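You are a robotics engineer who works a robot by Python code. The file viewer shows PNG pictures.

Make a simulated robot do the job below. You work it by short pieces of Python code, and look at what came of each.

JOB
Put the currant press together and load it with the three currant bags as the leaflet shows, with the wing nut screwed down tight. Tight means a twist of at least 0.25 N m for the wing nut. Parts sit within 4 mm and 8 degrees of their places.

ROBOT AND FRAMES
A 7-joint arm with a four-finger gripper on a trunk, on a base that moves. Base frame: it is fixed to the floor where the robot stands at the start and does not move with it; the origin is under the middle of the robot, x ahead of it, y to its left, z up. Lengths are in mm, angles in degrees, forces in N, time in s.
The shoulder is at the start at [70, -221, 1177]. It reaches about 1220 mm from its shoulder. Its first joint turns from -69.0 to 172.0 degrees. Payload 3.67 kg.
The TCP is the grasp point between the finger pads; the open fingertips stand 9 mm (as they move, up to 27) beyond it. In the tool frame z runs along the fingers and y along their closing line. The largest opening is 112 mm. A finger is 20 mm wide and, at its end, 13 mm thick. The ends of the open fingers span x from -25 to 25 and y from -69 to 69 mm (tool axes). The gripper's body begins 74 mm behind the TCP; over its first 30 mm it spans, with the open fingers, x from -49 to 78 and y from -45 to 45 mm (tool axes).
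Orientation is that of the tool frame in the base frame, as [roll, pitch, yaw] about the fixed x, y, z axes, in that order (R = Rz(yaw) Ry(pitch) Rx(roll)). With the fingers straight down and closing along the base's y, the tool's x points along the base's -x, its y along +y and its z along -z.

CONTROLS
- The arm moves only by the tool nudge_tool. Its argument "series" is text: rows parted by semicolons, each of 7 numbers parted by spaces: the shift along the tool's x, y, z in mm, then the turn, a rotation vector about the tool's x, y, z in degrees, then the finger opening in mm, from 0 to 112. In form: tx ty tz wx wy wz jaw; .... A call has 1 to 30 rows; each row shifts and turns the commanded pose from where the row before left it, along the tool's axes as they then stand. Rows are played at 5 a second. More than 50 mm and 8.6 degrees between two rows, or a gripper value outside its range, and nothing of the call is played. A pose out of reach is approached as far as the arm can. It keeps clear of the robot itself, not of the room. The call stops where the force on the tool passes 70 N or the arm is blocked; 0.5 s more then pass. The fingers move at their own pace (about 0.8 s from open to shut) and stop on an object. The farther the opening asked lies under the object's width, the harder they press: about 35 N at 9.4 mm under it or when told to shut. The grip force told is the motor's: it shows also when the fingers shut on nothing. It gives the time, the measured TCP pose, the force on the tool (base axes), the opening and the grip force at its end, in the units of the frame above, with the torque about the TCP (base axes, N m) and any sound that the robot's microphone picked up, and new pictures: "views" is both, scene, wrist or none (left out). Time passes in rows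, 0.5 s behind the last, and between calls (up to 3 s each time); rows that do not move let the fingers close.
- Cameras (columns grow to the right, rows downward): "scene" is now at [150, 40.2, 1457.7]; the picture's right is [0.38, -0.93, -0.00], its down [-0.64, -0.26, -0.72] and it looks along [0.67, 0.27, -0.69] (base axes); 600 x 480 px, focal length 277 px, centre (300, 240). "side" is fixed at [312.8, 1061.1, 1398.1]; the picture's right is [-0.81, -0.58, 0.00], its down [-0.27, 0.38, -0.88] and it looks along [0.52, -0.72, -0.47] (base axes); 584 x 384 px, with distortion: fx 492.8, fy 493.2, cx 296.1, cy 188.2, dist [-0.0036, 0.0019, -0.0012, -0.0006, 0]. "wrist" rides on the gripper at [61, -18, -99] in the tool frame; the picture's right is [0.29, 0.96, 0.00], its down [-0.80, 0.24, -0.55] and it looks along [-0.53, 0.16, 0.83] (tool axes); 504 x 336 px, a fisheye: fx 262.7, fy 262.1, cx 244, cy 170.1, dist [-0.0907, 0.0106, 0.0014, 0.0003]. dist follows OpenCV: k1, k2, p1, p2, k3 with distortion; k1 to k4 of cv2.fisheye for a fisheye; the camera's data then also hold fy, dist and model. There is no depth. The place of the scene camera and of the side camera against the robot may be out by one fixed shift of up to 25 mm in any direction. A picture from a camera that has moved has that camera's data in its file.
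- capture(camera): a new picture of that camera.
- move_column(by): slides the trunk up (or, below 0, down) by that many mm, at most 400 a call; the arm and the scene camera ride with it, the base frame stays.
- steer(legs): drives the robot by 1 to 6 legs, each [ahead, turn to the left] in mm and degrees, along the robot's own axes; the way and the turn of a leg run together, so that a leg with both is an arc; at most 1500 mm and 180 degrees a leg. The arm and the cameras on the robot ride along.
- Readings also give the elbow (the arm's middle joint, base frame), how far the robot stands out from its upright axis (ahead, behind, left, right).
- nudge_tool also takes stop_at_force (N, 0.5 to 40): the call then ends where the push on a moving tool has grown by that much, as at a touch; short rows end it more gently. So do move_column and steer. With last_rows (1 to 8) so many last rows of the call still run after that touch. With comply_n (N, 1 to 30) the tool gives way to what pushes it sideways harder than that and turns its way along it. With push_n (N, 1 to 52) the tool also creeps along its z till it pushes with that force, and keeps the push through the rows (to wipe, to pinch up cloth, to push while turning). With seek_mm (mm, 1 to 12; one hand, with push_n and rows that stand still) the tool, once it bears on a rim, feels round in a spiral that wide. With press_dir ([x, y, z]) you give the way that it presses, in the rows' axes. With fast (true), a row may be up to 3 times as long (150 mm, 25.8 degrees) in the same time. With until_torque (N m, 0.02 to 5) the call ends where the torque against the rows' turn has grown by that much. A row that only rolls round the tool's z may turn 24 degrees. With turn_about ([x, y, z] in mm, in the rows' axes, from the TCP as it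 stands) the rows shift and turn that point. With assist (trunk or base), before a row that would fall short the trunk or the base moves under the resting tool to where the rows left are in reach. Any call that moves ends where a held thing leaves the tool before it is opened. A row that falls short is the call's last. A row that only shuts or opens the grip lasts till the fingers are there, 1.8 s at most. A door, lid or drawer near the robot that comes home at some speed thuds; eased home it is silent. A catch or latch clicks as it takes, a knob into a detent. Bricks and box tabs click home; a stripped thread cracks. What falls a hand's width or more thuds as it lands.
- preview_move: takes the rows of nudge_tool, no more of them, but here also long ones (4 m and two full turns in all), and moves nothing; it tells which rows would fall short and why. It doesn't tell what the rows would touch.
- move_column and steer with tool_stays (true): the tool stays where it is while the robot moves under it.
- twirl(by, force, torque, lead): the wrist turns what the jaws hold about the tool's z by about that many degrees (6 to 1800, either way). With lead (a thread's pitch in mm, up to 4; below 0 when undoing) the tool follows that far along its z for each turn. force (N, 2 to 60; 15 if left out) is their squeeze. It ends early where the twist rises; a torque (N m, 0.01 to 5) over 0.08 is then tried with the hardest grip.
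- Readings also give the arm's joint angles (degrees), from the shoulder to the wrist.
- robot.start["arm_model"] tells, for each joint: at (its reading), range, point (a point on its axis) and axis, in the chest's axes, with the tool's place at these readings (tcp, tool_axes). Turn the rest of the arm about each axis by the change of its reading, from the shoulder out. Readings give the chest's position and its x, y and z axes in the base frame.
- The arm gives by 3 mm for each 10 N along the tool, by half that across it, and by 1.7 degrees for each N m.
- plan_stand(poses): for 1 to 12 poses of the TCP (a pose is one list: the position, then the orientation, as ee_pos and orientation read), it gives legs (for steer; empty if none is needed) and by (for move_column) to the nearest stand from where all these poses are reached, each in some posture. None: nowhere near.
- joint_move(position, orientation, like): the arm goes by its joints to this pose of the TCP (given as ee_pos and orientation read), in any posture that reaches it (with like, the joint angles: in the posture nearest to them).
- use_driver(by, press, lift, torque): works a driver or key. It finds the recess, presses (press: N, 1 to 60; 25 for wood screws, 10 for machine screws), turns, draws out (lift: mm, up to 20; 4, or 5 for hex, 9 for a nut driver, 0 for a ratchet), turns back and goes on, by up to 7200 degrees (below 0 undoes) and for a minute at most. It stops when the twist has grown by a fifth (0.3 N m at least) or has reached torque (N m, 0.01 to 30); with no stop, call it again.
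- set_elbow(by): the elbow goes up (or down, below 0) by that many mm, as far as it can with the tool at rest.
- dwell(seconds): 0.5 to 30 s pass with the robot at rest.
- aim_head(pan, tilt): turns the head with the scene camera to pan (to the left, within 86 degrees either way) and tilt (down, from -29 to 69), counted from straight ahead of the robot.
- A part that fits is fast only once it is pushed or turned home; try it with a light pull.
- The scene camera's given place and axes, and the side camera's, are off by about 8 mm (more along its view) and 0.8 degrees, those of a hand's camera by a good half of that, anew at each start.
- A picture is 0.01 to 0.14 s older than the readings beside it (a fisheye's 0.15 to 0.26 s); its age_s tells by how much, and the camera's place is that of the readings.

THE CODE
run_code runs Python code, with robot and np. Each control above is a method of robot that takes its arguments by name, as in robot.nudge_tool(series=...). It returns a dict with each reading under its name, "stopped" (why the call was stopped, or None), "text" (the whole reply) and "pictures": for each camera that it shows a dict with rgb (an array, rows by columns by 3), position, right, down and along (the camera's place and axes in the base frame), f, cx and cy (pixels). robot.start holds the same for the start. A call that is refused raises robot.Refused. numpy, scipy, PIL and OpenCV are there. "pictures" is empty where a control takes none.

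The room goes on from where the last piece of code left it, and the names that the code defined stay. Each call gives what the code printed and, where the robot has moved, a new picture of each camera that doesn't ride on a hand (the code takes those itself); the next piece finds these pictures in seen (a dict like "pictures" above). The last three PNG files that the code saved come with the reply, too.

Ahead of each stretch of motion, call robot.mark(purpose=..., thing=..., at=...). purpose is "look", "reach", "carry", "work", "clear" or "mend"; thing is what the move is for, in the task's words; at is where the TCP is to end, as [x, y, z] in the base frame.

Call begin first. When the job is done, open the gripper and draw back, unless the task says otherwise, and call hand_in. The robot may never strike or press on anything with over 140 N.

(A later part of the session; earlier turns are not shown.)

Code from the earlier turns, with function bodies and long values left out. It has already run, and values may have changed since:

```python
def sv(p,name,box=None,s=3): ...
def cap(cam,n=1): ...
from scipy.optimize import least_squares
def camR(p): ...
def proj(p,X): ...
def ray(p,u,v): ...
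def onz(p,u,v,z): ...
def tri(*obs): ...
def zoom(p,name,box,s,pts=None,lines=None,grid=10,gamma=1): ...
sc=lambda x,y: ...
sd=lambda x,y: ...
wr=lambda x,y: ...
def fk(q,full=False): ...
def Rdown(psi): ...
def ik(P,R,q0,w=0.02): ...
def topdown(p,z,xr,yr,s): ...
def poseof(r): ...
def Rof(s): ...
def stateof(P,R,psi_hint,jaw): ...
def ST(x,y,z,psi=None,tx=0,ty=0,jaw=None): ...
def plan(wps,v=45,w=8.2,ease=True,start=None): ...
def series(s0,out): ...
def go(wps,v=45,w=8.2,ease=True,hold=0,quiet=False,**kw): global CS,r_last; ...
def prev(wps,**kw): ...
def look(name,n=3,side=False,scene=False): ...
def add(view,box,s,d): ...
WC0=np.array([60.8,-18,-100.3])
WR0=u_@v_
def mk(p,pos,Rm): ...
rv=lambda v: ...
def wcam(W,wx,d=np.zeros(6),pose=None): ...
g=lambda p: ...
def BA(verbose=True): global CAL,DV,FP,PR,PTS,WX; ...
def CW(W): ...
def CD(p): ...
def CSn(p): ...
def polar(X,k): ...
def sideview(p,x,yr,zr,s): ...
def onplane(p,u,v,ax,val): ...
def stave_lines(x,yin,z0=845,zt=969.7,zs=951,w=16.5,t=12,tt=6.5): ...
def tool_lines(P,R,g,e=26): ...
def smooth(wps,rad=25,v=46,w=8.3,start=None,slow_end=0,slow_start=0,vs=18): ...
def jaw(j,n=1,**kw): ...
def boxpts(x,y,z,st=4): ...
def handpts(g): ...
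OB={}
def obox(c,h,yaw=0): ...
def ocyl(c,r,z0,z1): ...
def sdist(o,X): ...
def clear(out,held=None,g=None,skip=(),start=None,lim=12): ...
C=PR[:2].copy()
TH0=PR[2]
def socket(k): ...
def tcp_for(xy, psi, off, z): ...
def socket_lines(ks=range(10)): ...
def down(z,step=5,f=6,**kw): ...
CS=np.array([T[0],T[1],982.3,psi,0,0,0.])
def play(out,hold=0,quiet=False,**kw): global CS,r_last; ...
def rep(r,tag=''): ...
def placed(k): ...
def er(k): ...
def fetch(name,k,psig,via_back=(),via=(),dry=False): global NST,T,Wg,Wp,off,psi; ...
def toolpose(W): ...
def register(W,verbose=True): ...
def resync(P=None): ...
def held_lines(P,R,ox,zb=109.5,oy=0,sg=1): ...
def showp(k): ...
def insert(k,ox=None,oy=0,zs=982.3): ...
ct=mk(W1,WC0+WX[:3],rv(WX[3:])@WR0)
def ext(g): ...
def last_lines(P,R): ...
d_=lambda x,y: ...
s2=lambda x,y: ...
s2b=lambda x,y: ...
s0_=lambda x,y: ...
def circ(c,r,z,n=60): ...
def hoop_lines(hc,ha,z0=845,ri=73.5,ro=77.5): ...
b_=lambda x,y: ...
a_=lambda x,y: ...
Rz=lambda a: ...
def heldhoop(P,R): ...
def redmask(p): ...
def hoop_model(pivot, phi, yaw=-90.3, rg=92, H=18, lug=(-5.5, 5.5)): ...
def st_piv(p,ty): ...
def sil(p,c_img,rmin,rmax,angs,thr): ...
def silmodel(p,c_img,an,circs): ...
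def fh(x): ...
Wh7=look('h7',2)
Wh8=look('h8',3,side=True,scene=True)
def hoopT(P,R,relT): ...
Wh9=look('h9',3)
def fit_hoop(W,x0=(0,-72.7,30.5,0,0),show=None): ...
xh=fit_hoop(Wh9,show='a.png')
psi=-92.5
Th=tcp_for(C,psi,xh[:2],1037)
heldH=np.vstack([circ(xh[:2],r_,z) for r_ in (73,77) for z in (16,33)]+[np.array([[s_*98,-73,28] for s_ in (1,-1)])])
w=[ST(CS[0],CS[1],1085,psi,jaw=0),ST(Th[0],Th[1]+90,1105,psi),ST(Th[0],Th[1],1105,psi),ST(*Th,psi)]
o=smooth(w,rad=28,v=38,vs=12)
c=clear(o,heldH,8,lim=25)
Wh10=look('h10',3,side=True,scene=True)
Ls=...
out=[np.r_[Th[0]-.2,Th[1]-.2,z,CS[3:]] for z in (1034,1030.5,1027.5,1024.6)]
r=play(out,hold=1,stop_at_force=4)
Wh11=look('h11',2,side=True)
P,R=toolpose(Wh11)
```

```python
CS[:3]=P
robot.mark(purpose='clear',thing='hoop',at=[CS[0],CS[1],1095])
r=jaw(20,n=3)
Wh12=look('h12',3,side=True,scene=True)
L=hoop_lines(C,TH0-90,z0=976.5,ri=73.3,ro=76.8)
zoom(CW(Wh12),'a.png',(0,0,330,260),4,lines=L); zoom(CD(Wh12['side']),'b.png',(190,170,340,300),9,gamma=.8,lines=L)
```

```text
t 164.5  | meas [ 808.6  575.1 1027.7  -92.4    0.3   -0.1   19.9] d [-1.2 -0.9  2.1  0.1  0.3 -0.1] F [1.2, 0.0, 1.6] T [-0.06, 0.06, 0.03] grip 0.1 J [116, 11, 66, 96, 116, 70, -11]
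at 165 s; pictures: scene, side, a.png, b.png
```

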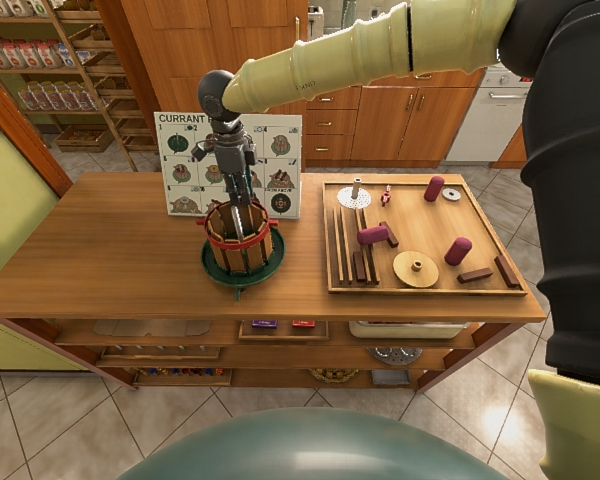

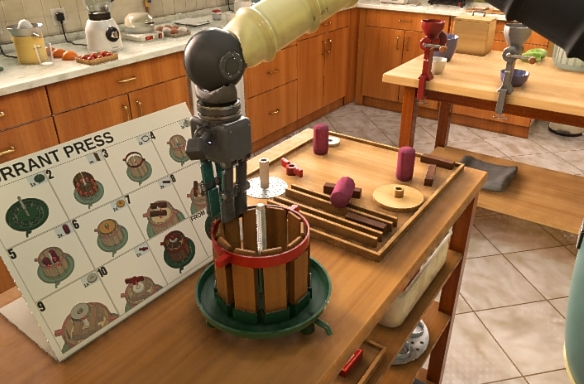

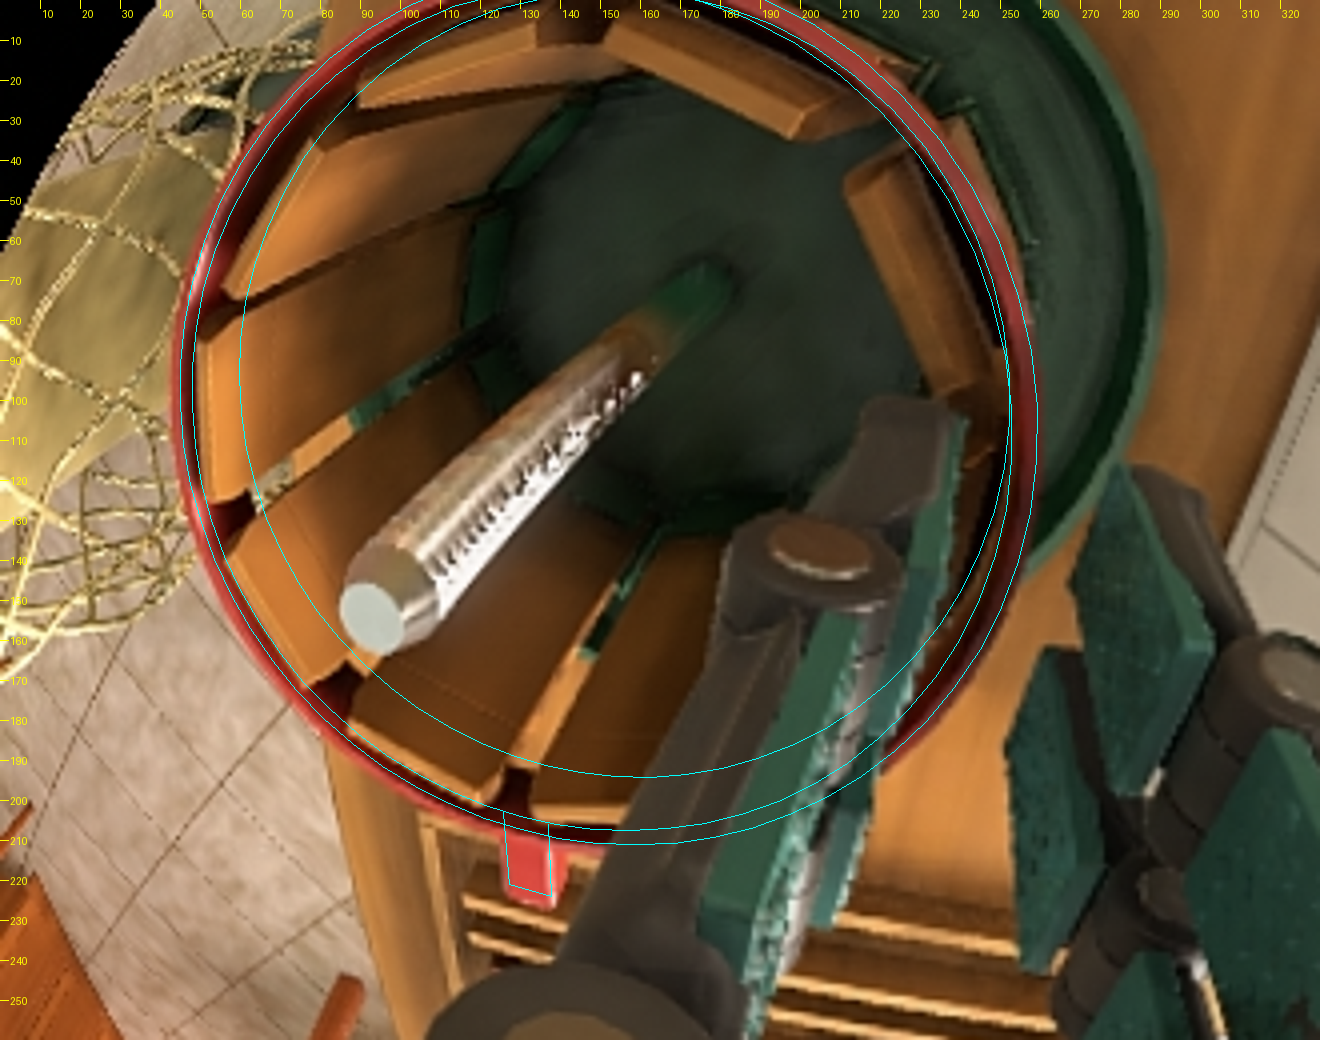

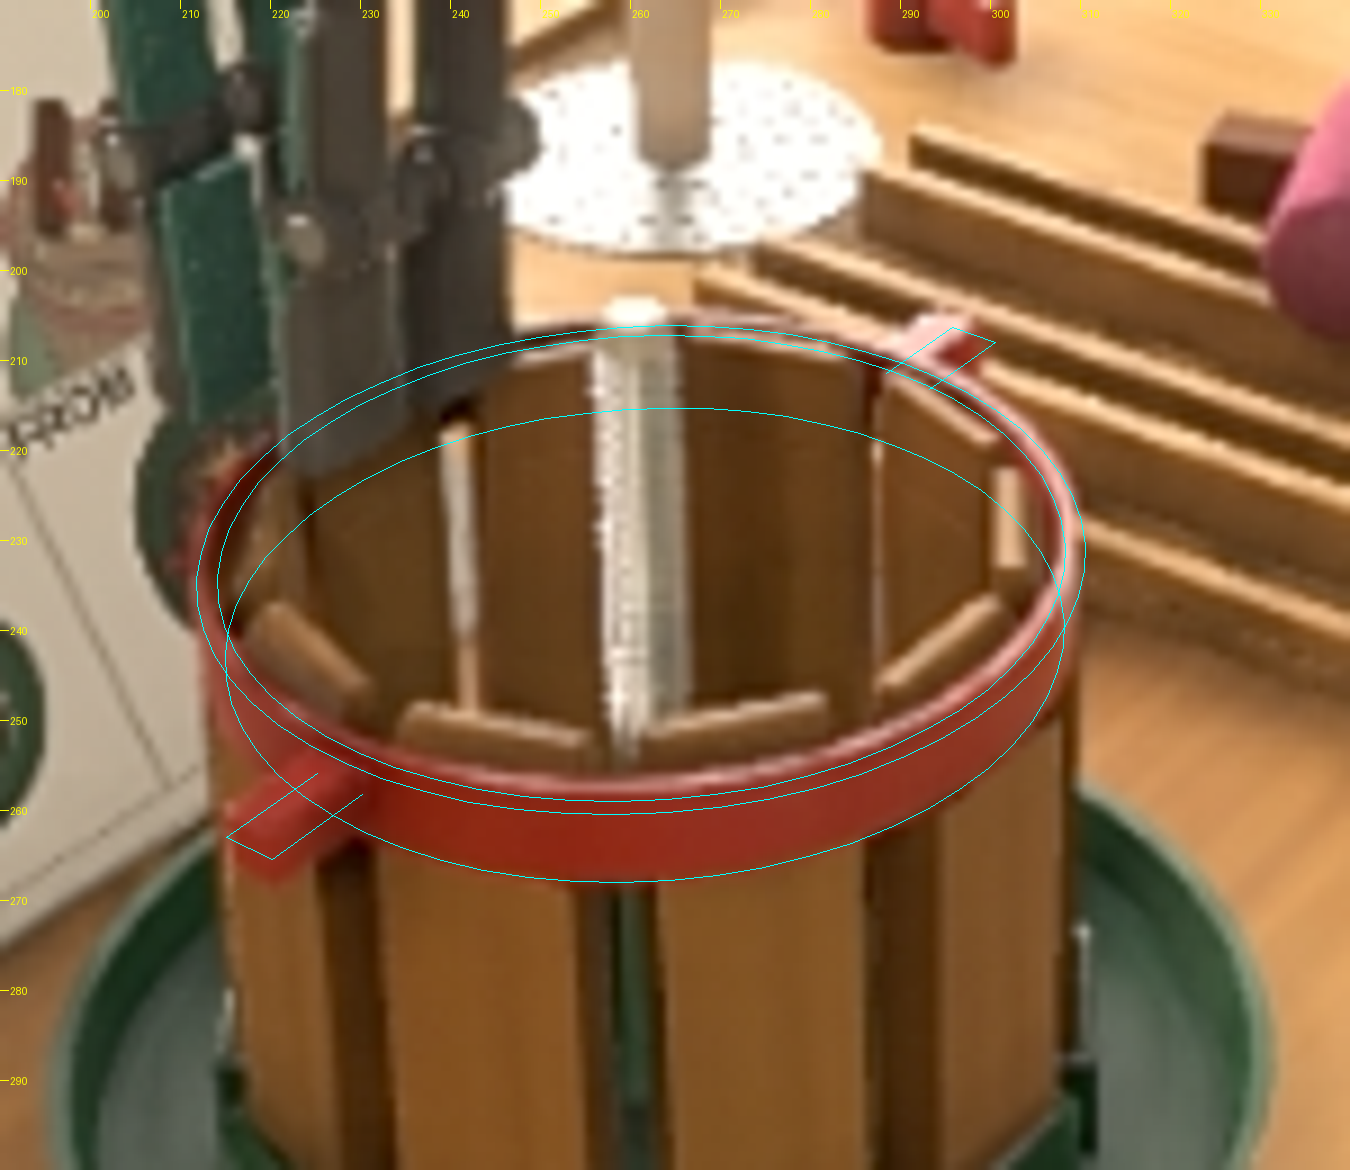

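```python
for k in range(10): OB[f'S{k}']=obox([*socket(k),936],[7,17,62.5],TH0+36*k)
OB['hoop']=('r',C.copy(),73,77,978,995); OB['lugs']=None; OB.pop('lugs'); OB['lugL']=obox([C[0],C[1]+87,986],[6,12,7]); OB['lugR']=obox([C[0],C[1]-87,986],[6,12,7])
OB['bagM']=obox([800,218,886],[24,48,26]); OB['b2']=obox([828,165,854],[45,9,9],8)
print('palm edge',onplane(ct,260,287,0,31),onplane(ct,260,287,0,35),onplane(ct,143,241,0,33))
resync(); psi=-90
G=np.array([997,250,933.])
w=[ST(CS[0],CS[1],1062,psi,jaw=22),ST(900,400,1050,psi,jaw=36),ST(G[0],G[1],1020,psi,jaw=42),ST(G[0],G[1],962,psi,jaw=42)]
o=smooth(w,rad=28); c=clear(o,None,lim=25)
robot.mark(purpose='reach',thing='strainer',at=list(G))
r=play(o,hold=1)
Ws=look('s0',3,side=True,scene=True); P,R=toolpose(Ws)
L=[circ(G,11,920),circ(G,56,848)]
zoom(CW(Ws),'a.png',(150,30,370,220),7,lines=L)
zoom(CD(Ws['side']),'b.png',(190,110,340,300),7,gamma=.8,lines=L)
```

```text
palm edge [ 31.    -7.68 -78.45] [ 35.    -9.17 -80.97] [ 33.   -28.16 -75.54]
rows 12 close: {('hand', 'S1'): (9.9, 0), ('hand', 'S0'): (9.9, 0), ('hand', 'S9'): (9.9, 0), ('hand', 'hoop'): (14.2, 0), ('hand', 'strainer'): (17.4, 11)}
t 167.7  | meas [999.1 250.5 957.9 -89.9   0.3   0.1  42. ] d [ 2.1  0.5 -4.1  0.1  0.3  0.1] F [-0.7, -0.1, -0.4] T [0.0, 0.01, 0.04] grip 0.1 J [109, 32, 59, 82, 110, 73, -46]
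at 168 s; pictures: scene, side, a.png, b.png
```

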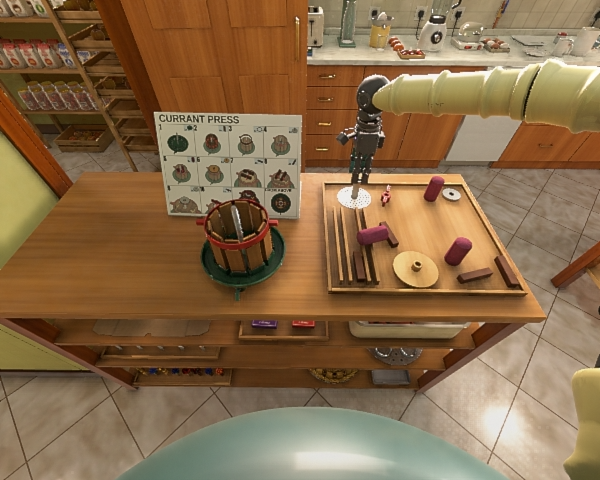

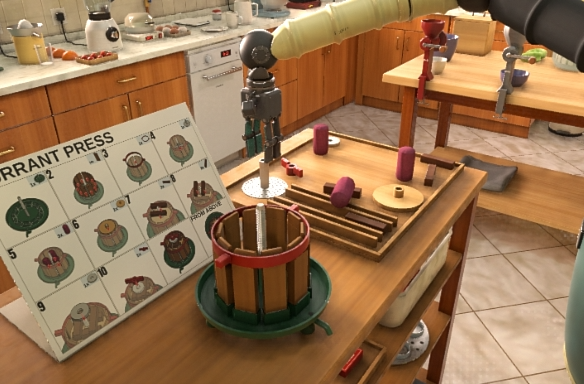

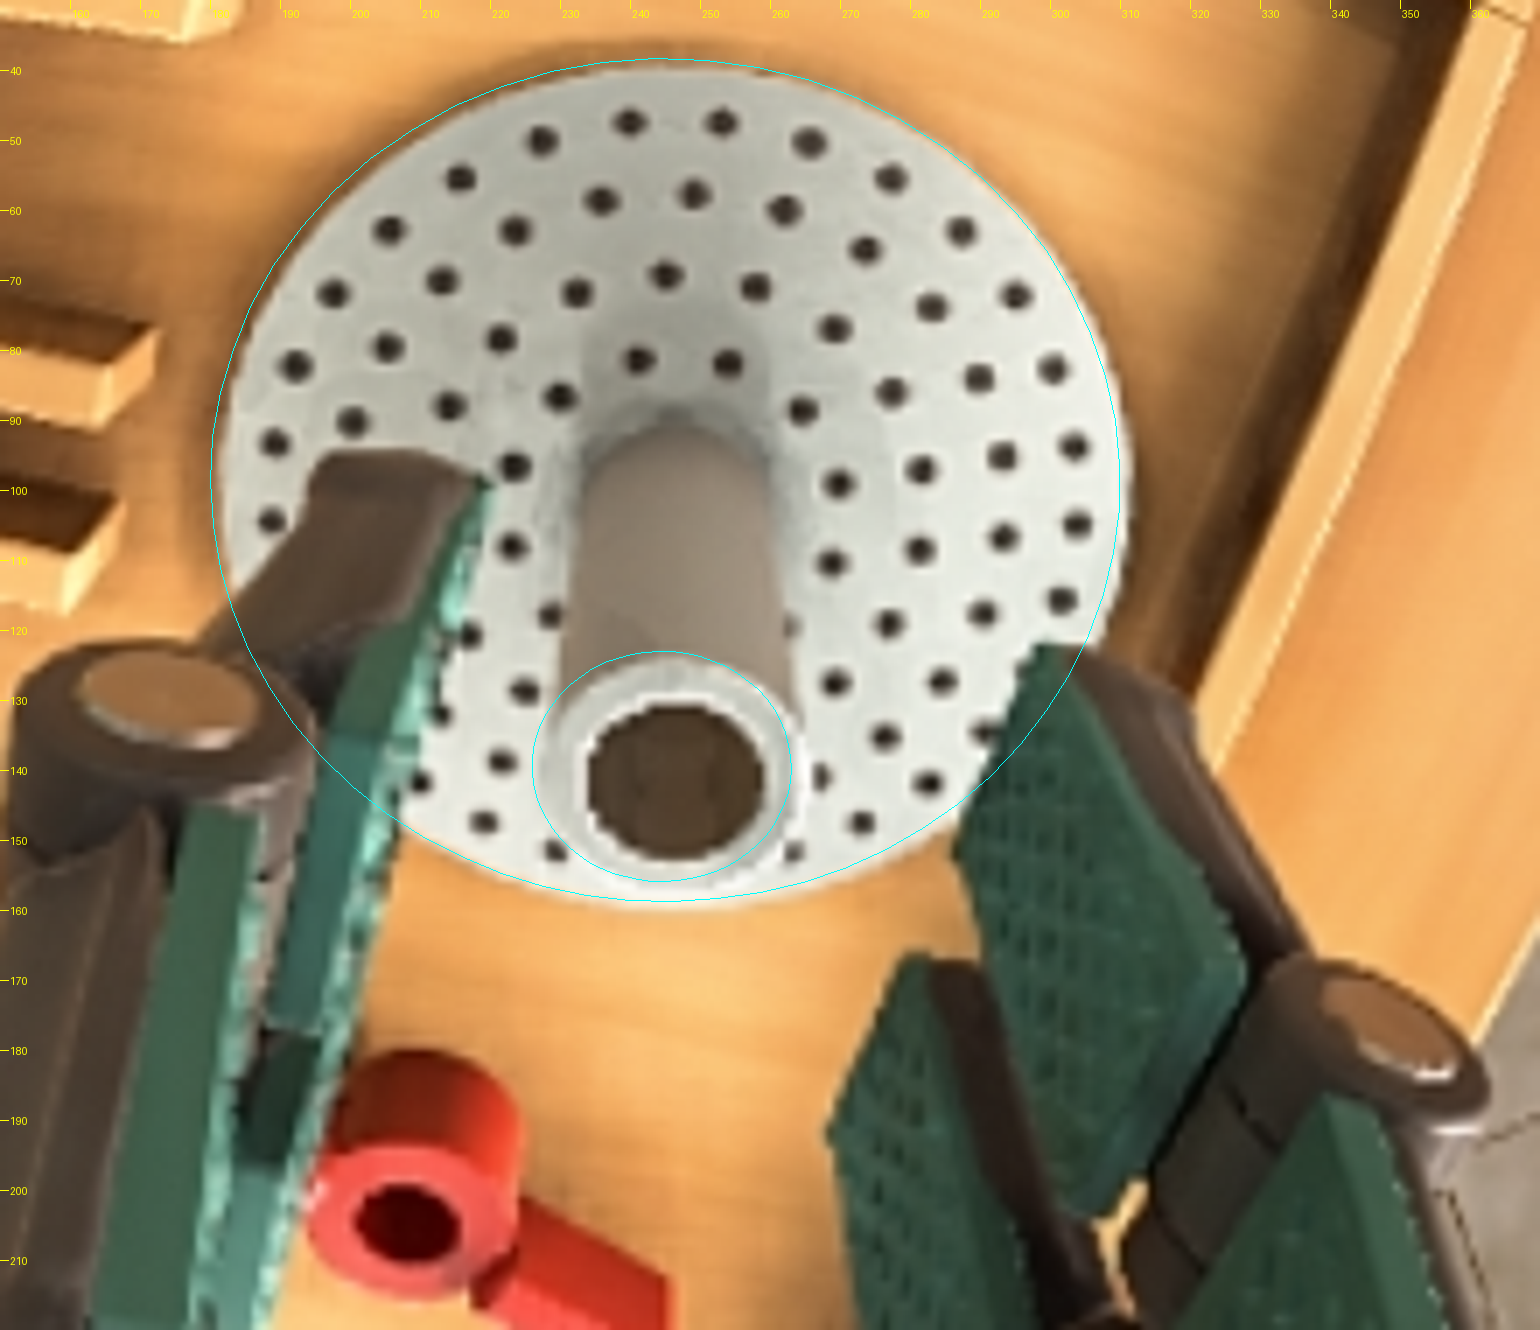

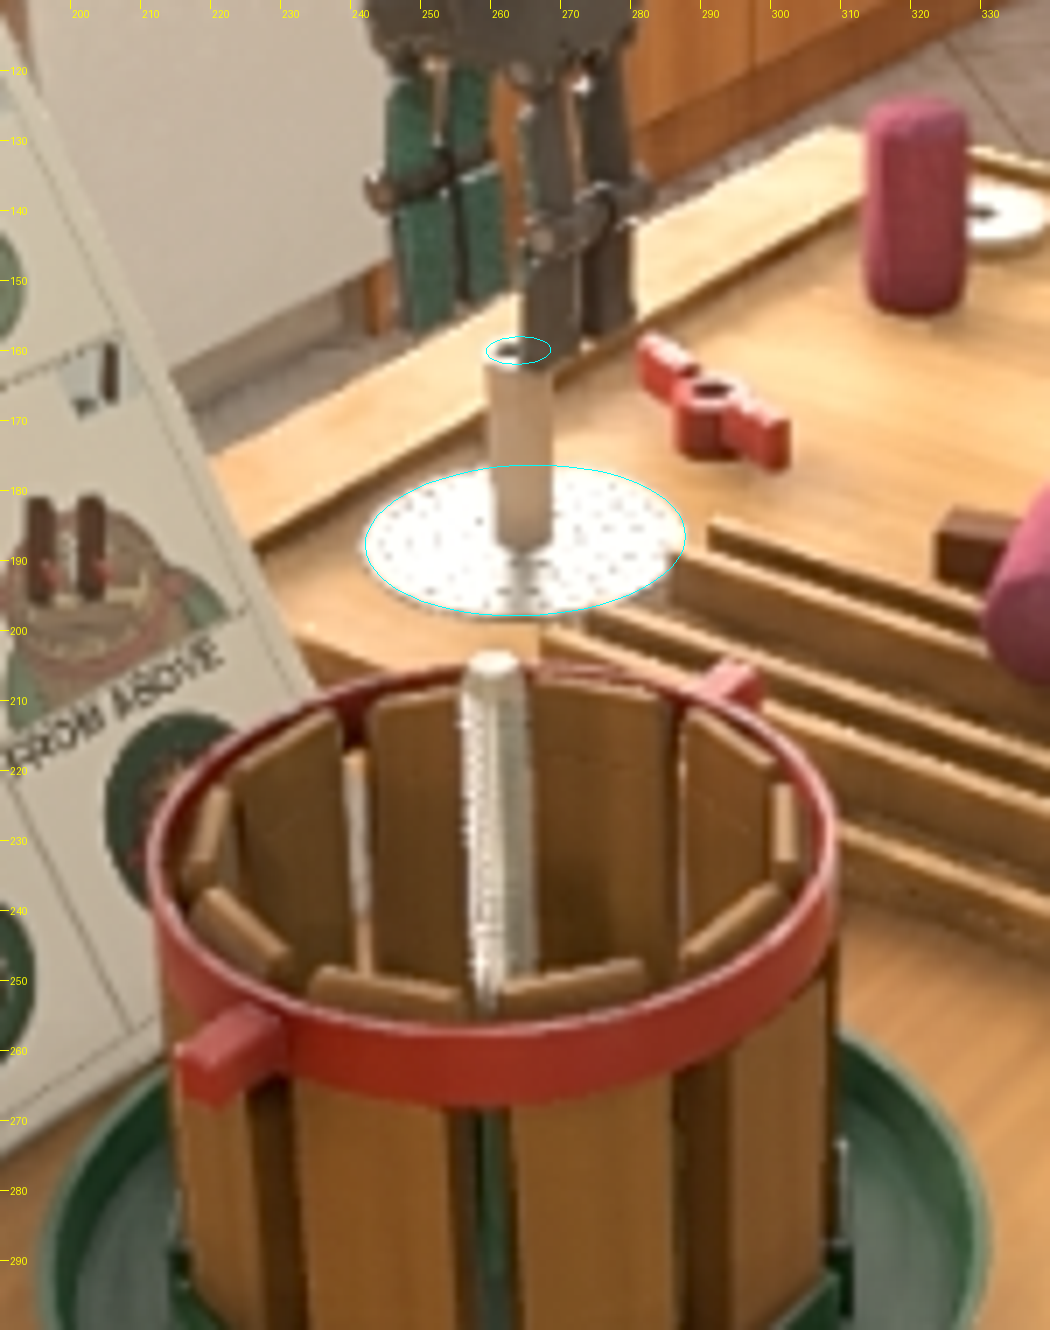

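```python
X=onz(CW(Ws),246.4,141.7,920.3); print(X)
CS[:3]=P; G=np.r_[X[:2],933.5]
r=play([np.r_[G[:2],z,CS[3:6],36] for z in (948,939,G[2])],hold=1)
r=jaw(0,n=2); assert 17<r['grip_width']<23.5
Ws1=look('s1',2); Pg,Rg=toolpose(Ws1); print(Pg)
OB.pop('strainer')
zb=Pg[2]-845.5
heldS=np.vstack([circ([0,0],r_,zb-h) for r_ in (20,38,56) for h in (0,3)])
robot.mark(purpose='carry',thing='strainer',at=[C[0],C[1],963])
r=play([CS+[0,0,dz,0,0,0,0] for dz in (6,20,40)],hold=2); print(r.get('mean force'))
Ws2=look('s2',2,side=True); P,R=toolpose(Ws2)
L=[circ([0,0],11,zb-74.8)@R.T+P,circ([0,0],56,zb-3)@R.T+P]
zoom(CW(Ws2),'a.png',(150,10,370,200),6,lines=L); zoom(CD(Ws2['side']),'b.png',(220,110,310,200),8,lines=L)
```

```text
[998.34 249.37 920.3 ]
t 168.6  | meas [996.9 248.8 934.3 -89.9   0.5   0.1  36.3] d [-1.4 -0.6  0.8  0.1  0.5  0.1] F [0.1, 0.4, -0.4] T [0.0, 0.02, 0.0] grip 0.0 J [108, 32, 59, 82, 109, 72, -46]
t 169.6  | meas [997.3 249.6 934.5 -90.    0.3   0.2  18.7] d [-1.   0.2  1.   0.   0.3  0.2] F [-0.2, 1.1, 1.1] T [0.04, 0.03, 0.03] grip 35.0 J [108, 32, 59, 82, 109, 72, -46]
[997.36 249.99 934.06]
t 171.0  | meas [999.3 248.9 976.2 -89.9   0.4   0.1  18.7] d [ 1.  -0.5  2.7  0.1  0.4  0.1] F [-0.7, -0.4, -2.3] T [0.0, -0.05, 0.0] grip 34.0 J [110, 32, 60, 82, 110, 74, -46]
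[-0.29, -0.28, -2.56]
at 171 s; pictures: scene, side, a.png, b.png
```

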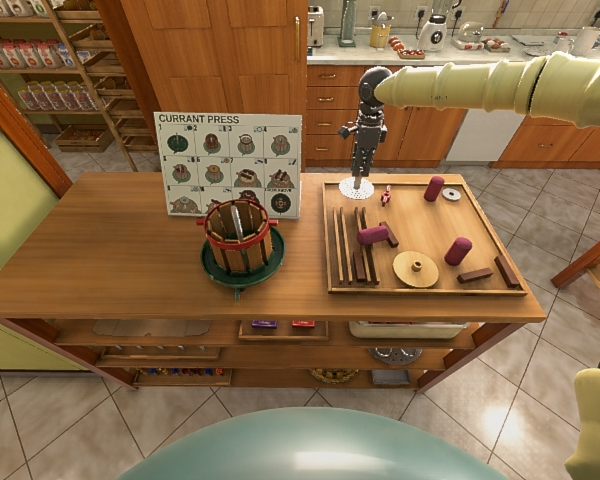

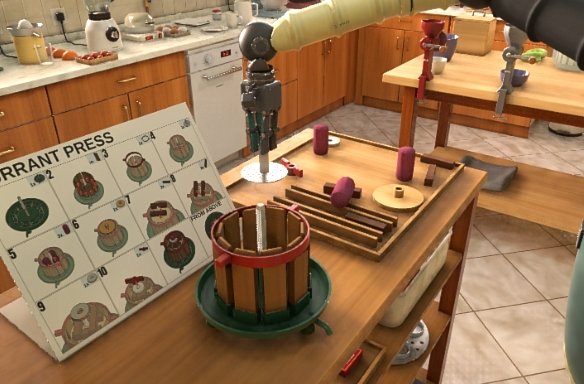

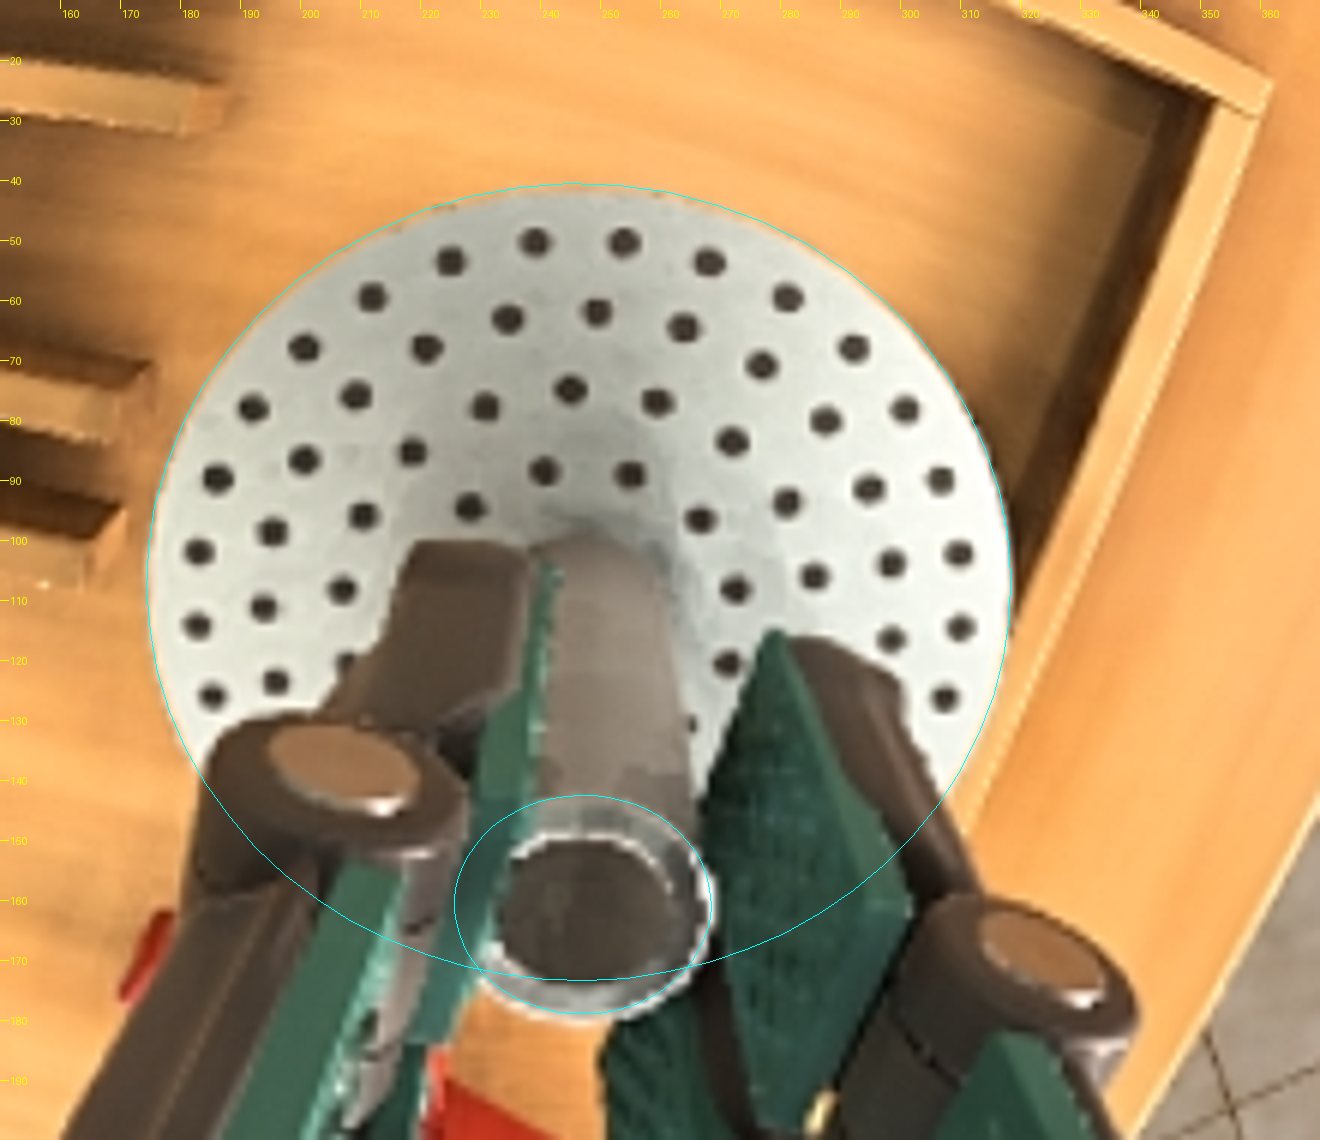

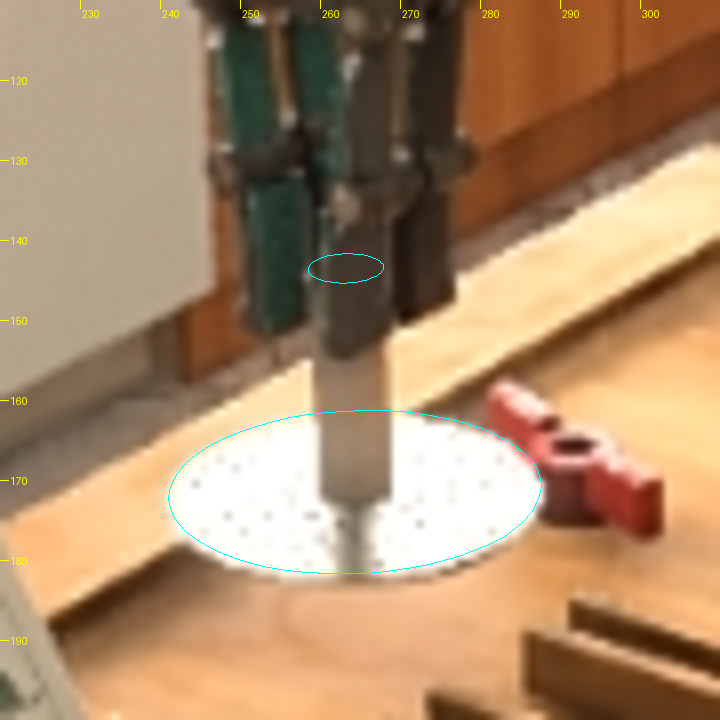

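```python
CS[:3]=P; CS[4]=.35; CS[5]=.1
w=[ST(CS[0]-15,CS[1]+5,1060,psi),ST(830,440,1165,psi),ST(C[0],C[1],1170,psi),ST(C[0],C[1],1137,psi)]
o=smooth(w,rad=28,vs=14); c=clear(o,heldS,19,lim=30); assert c>5
r=play(o,hold=1)
Ws3=look('s3',3,side=True,scene=True); P,R=toolpose(Ws3)
L=[circ([0,0],56,zb-3)@R.T+P,np.array([[0,0,0],[0,0,zb]])@R.T+P]
Lb=hoop_lines(C,TH0-90,z0=978,ri=73.3,ro=76.8)+[circ(C,113,893),np.array([[*C,1000],[*C,1040]])]
print(P+R@[0,0,zb]-np.r_[C,0])
zoom(CW(Ws3),'a.png',(120,0,380,220),5.5,lines=L+Lb); zoom(CD(Ws3['side']),'b.png',(200,120,325,270),9,lines=L+Lb[-1:]); zoom(CSn(Ws3['scene']),'c.png',(185,150,295,260),9,lines=L+Lb[-1:])
```

```text
rows 14 close: {('held', 'spindle'): (15.1, 13), ('held', 'rails'): (27.5, 0)}
t 174.3  | meas [ 732.   578.9 1135.2  -90.    -0.2    0.2   18.7] d [-3.3  1.1 -1.8 -0.  -0.2  0.2] F [0.1, 0.2, -3.3] T [-0.01, -0.03, -0.02] grip 34.2 J [125, 13, 71, 103, 122, 74, -9]
[  -2.71    1.99 1046.32]
at 174 s; pictures: scene, side, a.png, b.png, c.png
```

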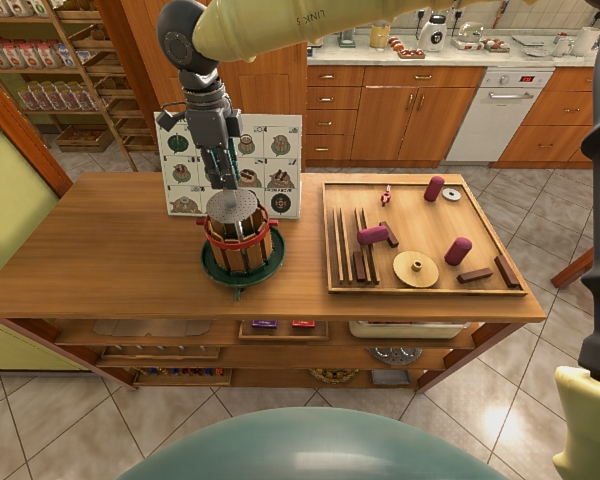

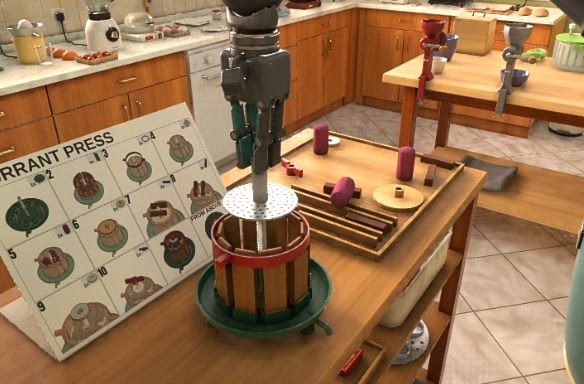

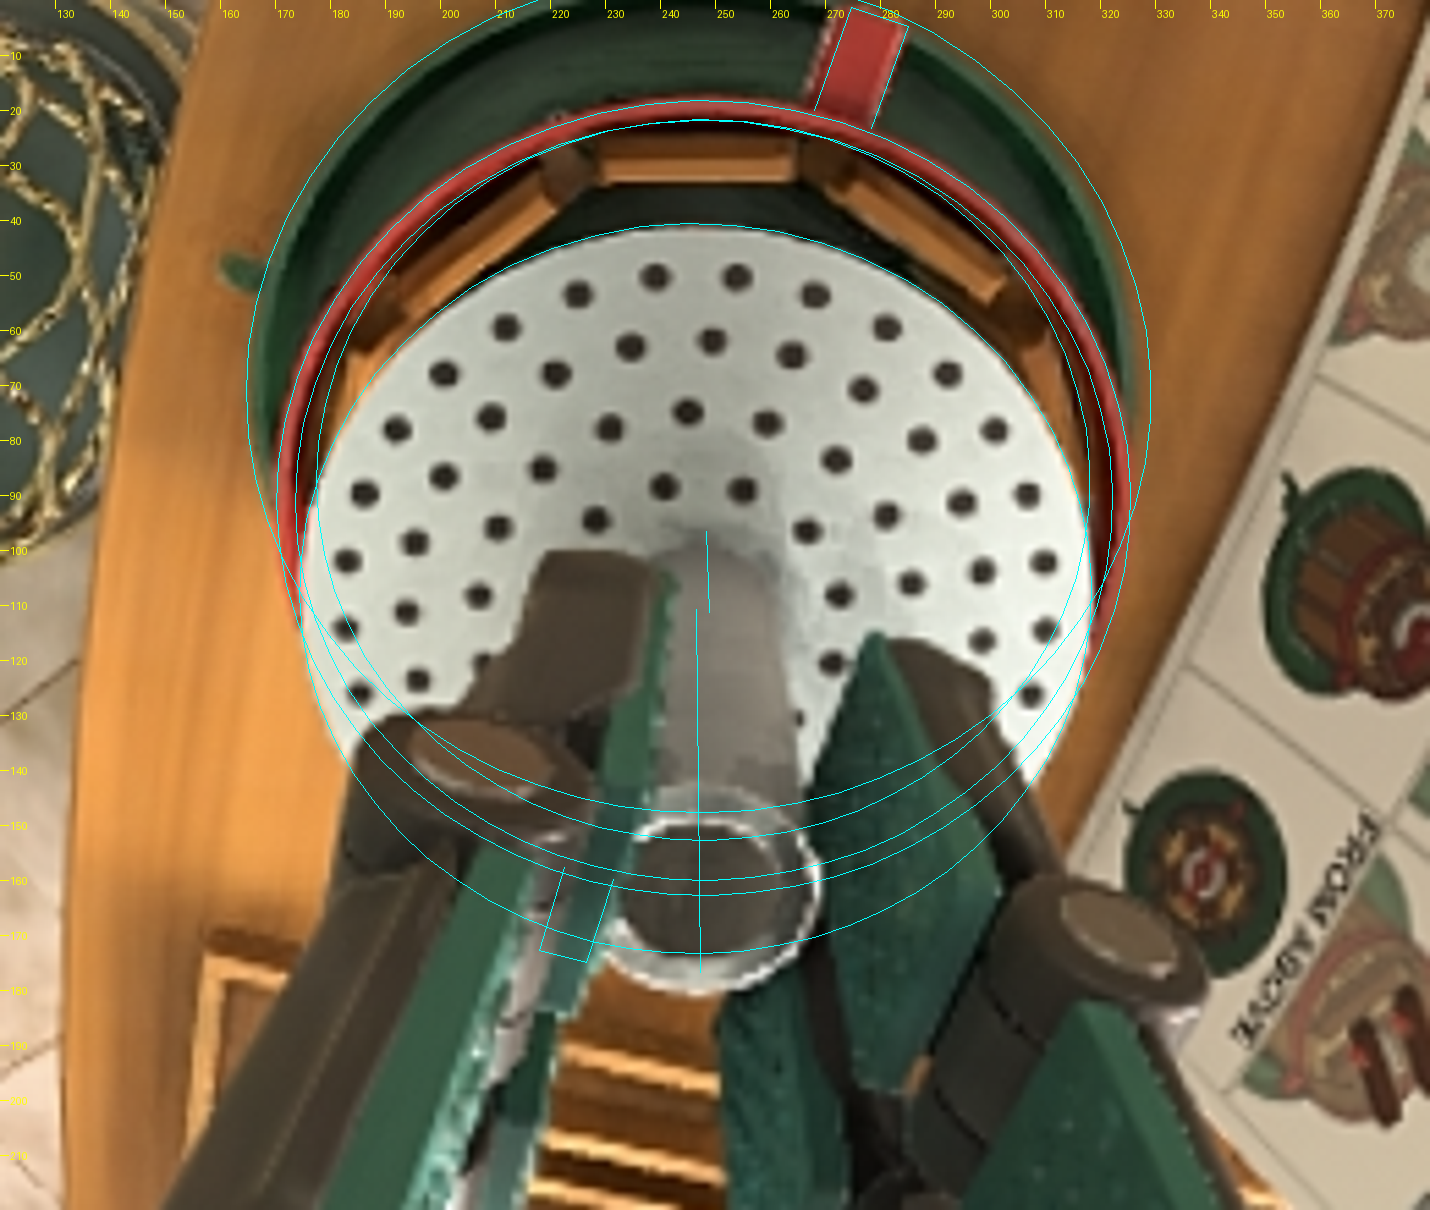

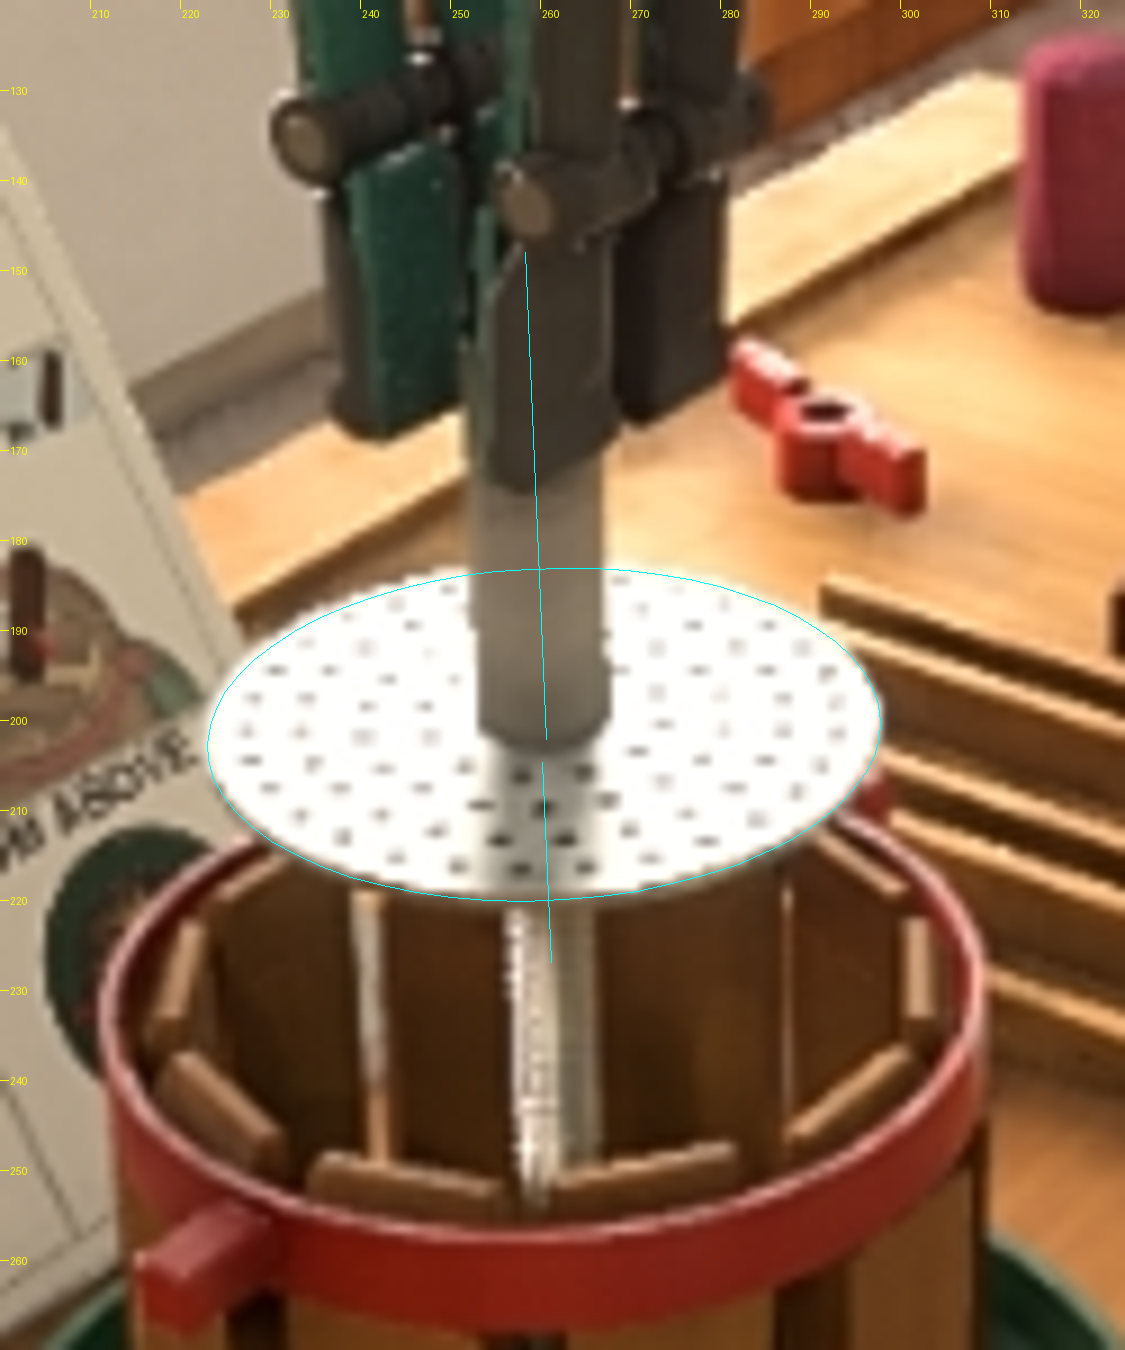

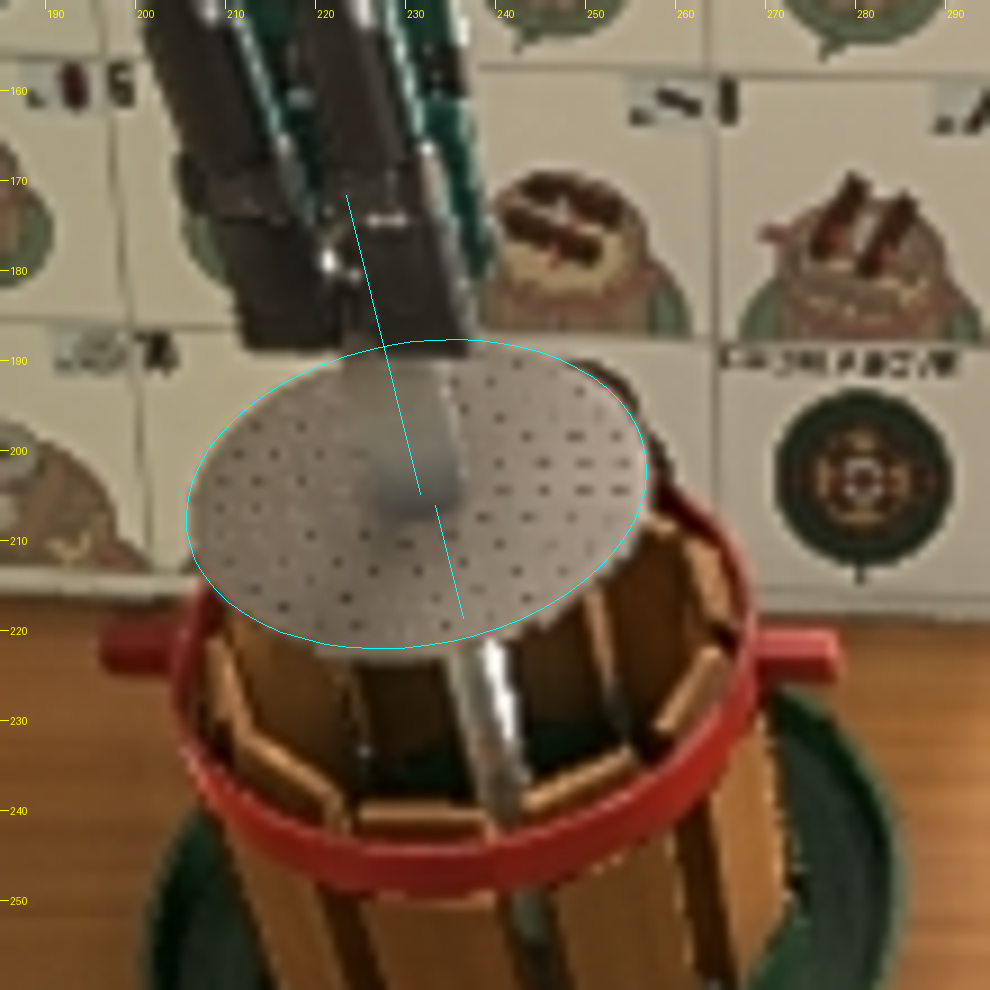

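```python
CS[:3]=P
xy=CS[:2]+[2.4,-1.4]
out=[np.r_[xy,z,CS[3:]] for z in (1133,1129,1124,1119,1114,1109,1104)]
r=play(out,stop_at_force=6)
```

```text
t 176.1  | meas [ 736.2  576.5 1103.1  -90.    -0.1    0.3   18.7] d [ 1.4 -1.8 -0.9 -0.  -0.1  0.3] F [-1.0, 1.6, -3.4] T [0.07, 0.09, 0.03] grip 34.9 J [124, 13, 69, 104, 121, 72, -9]
at 176 s; pictures: scene, side
```

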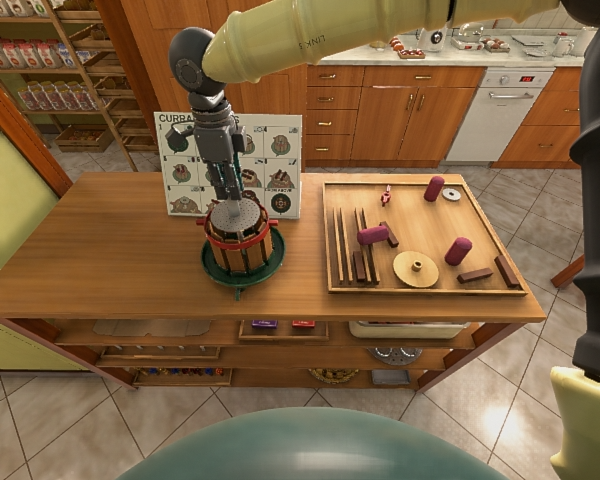

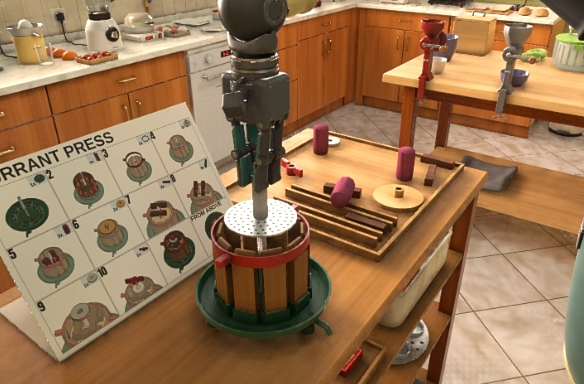

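```python
xy=CS[:2]+[-.5,.7]
out=[np.r_[xy,z,CS[3:]] for z in np.linspace(CS[2],958,16)[1:]]
r=play(out,stop_at_force=7)
Ws4=look('s4',3,side=True); P,R=toolpose(Ws4); print(P, P[2]-zb)
zoom(CW(Ws4),'a.png',(60,0,440,300),3.6,gamma=.8); zoom(CD(Ws4['side']),'b.png',(190,140,335,340),6,gamma=.8)
```

```text
t 182.5 stopped in row 15: the force on the tool changed by as much  | meas [737.1 577.6 968.3 -90.   -0.2   0.2  18.7] d [ 2.8 -1.4  0.  -0.  -0.2  0.2] F [-0.5, -0.7, -0.6] T [0.05, -0.01, -0.02] grip 35.3 J [117, 10, 62, 106, 112, 63, -4]
[736.95 577.85 968.1 ] 879.5416832272527
at 182 s; pictures: scene, side, a.png, b.png
```

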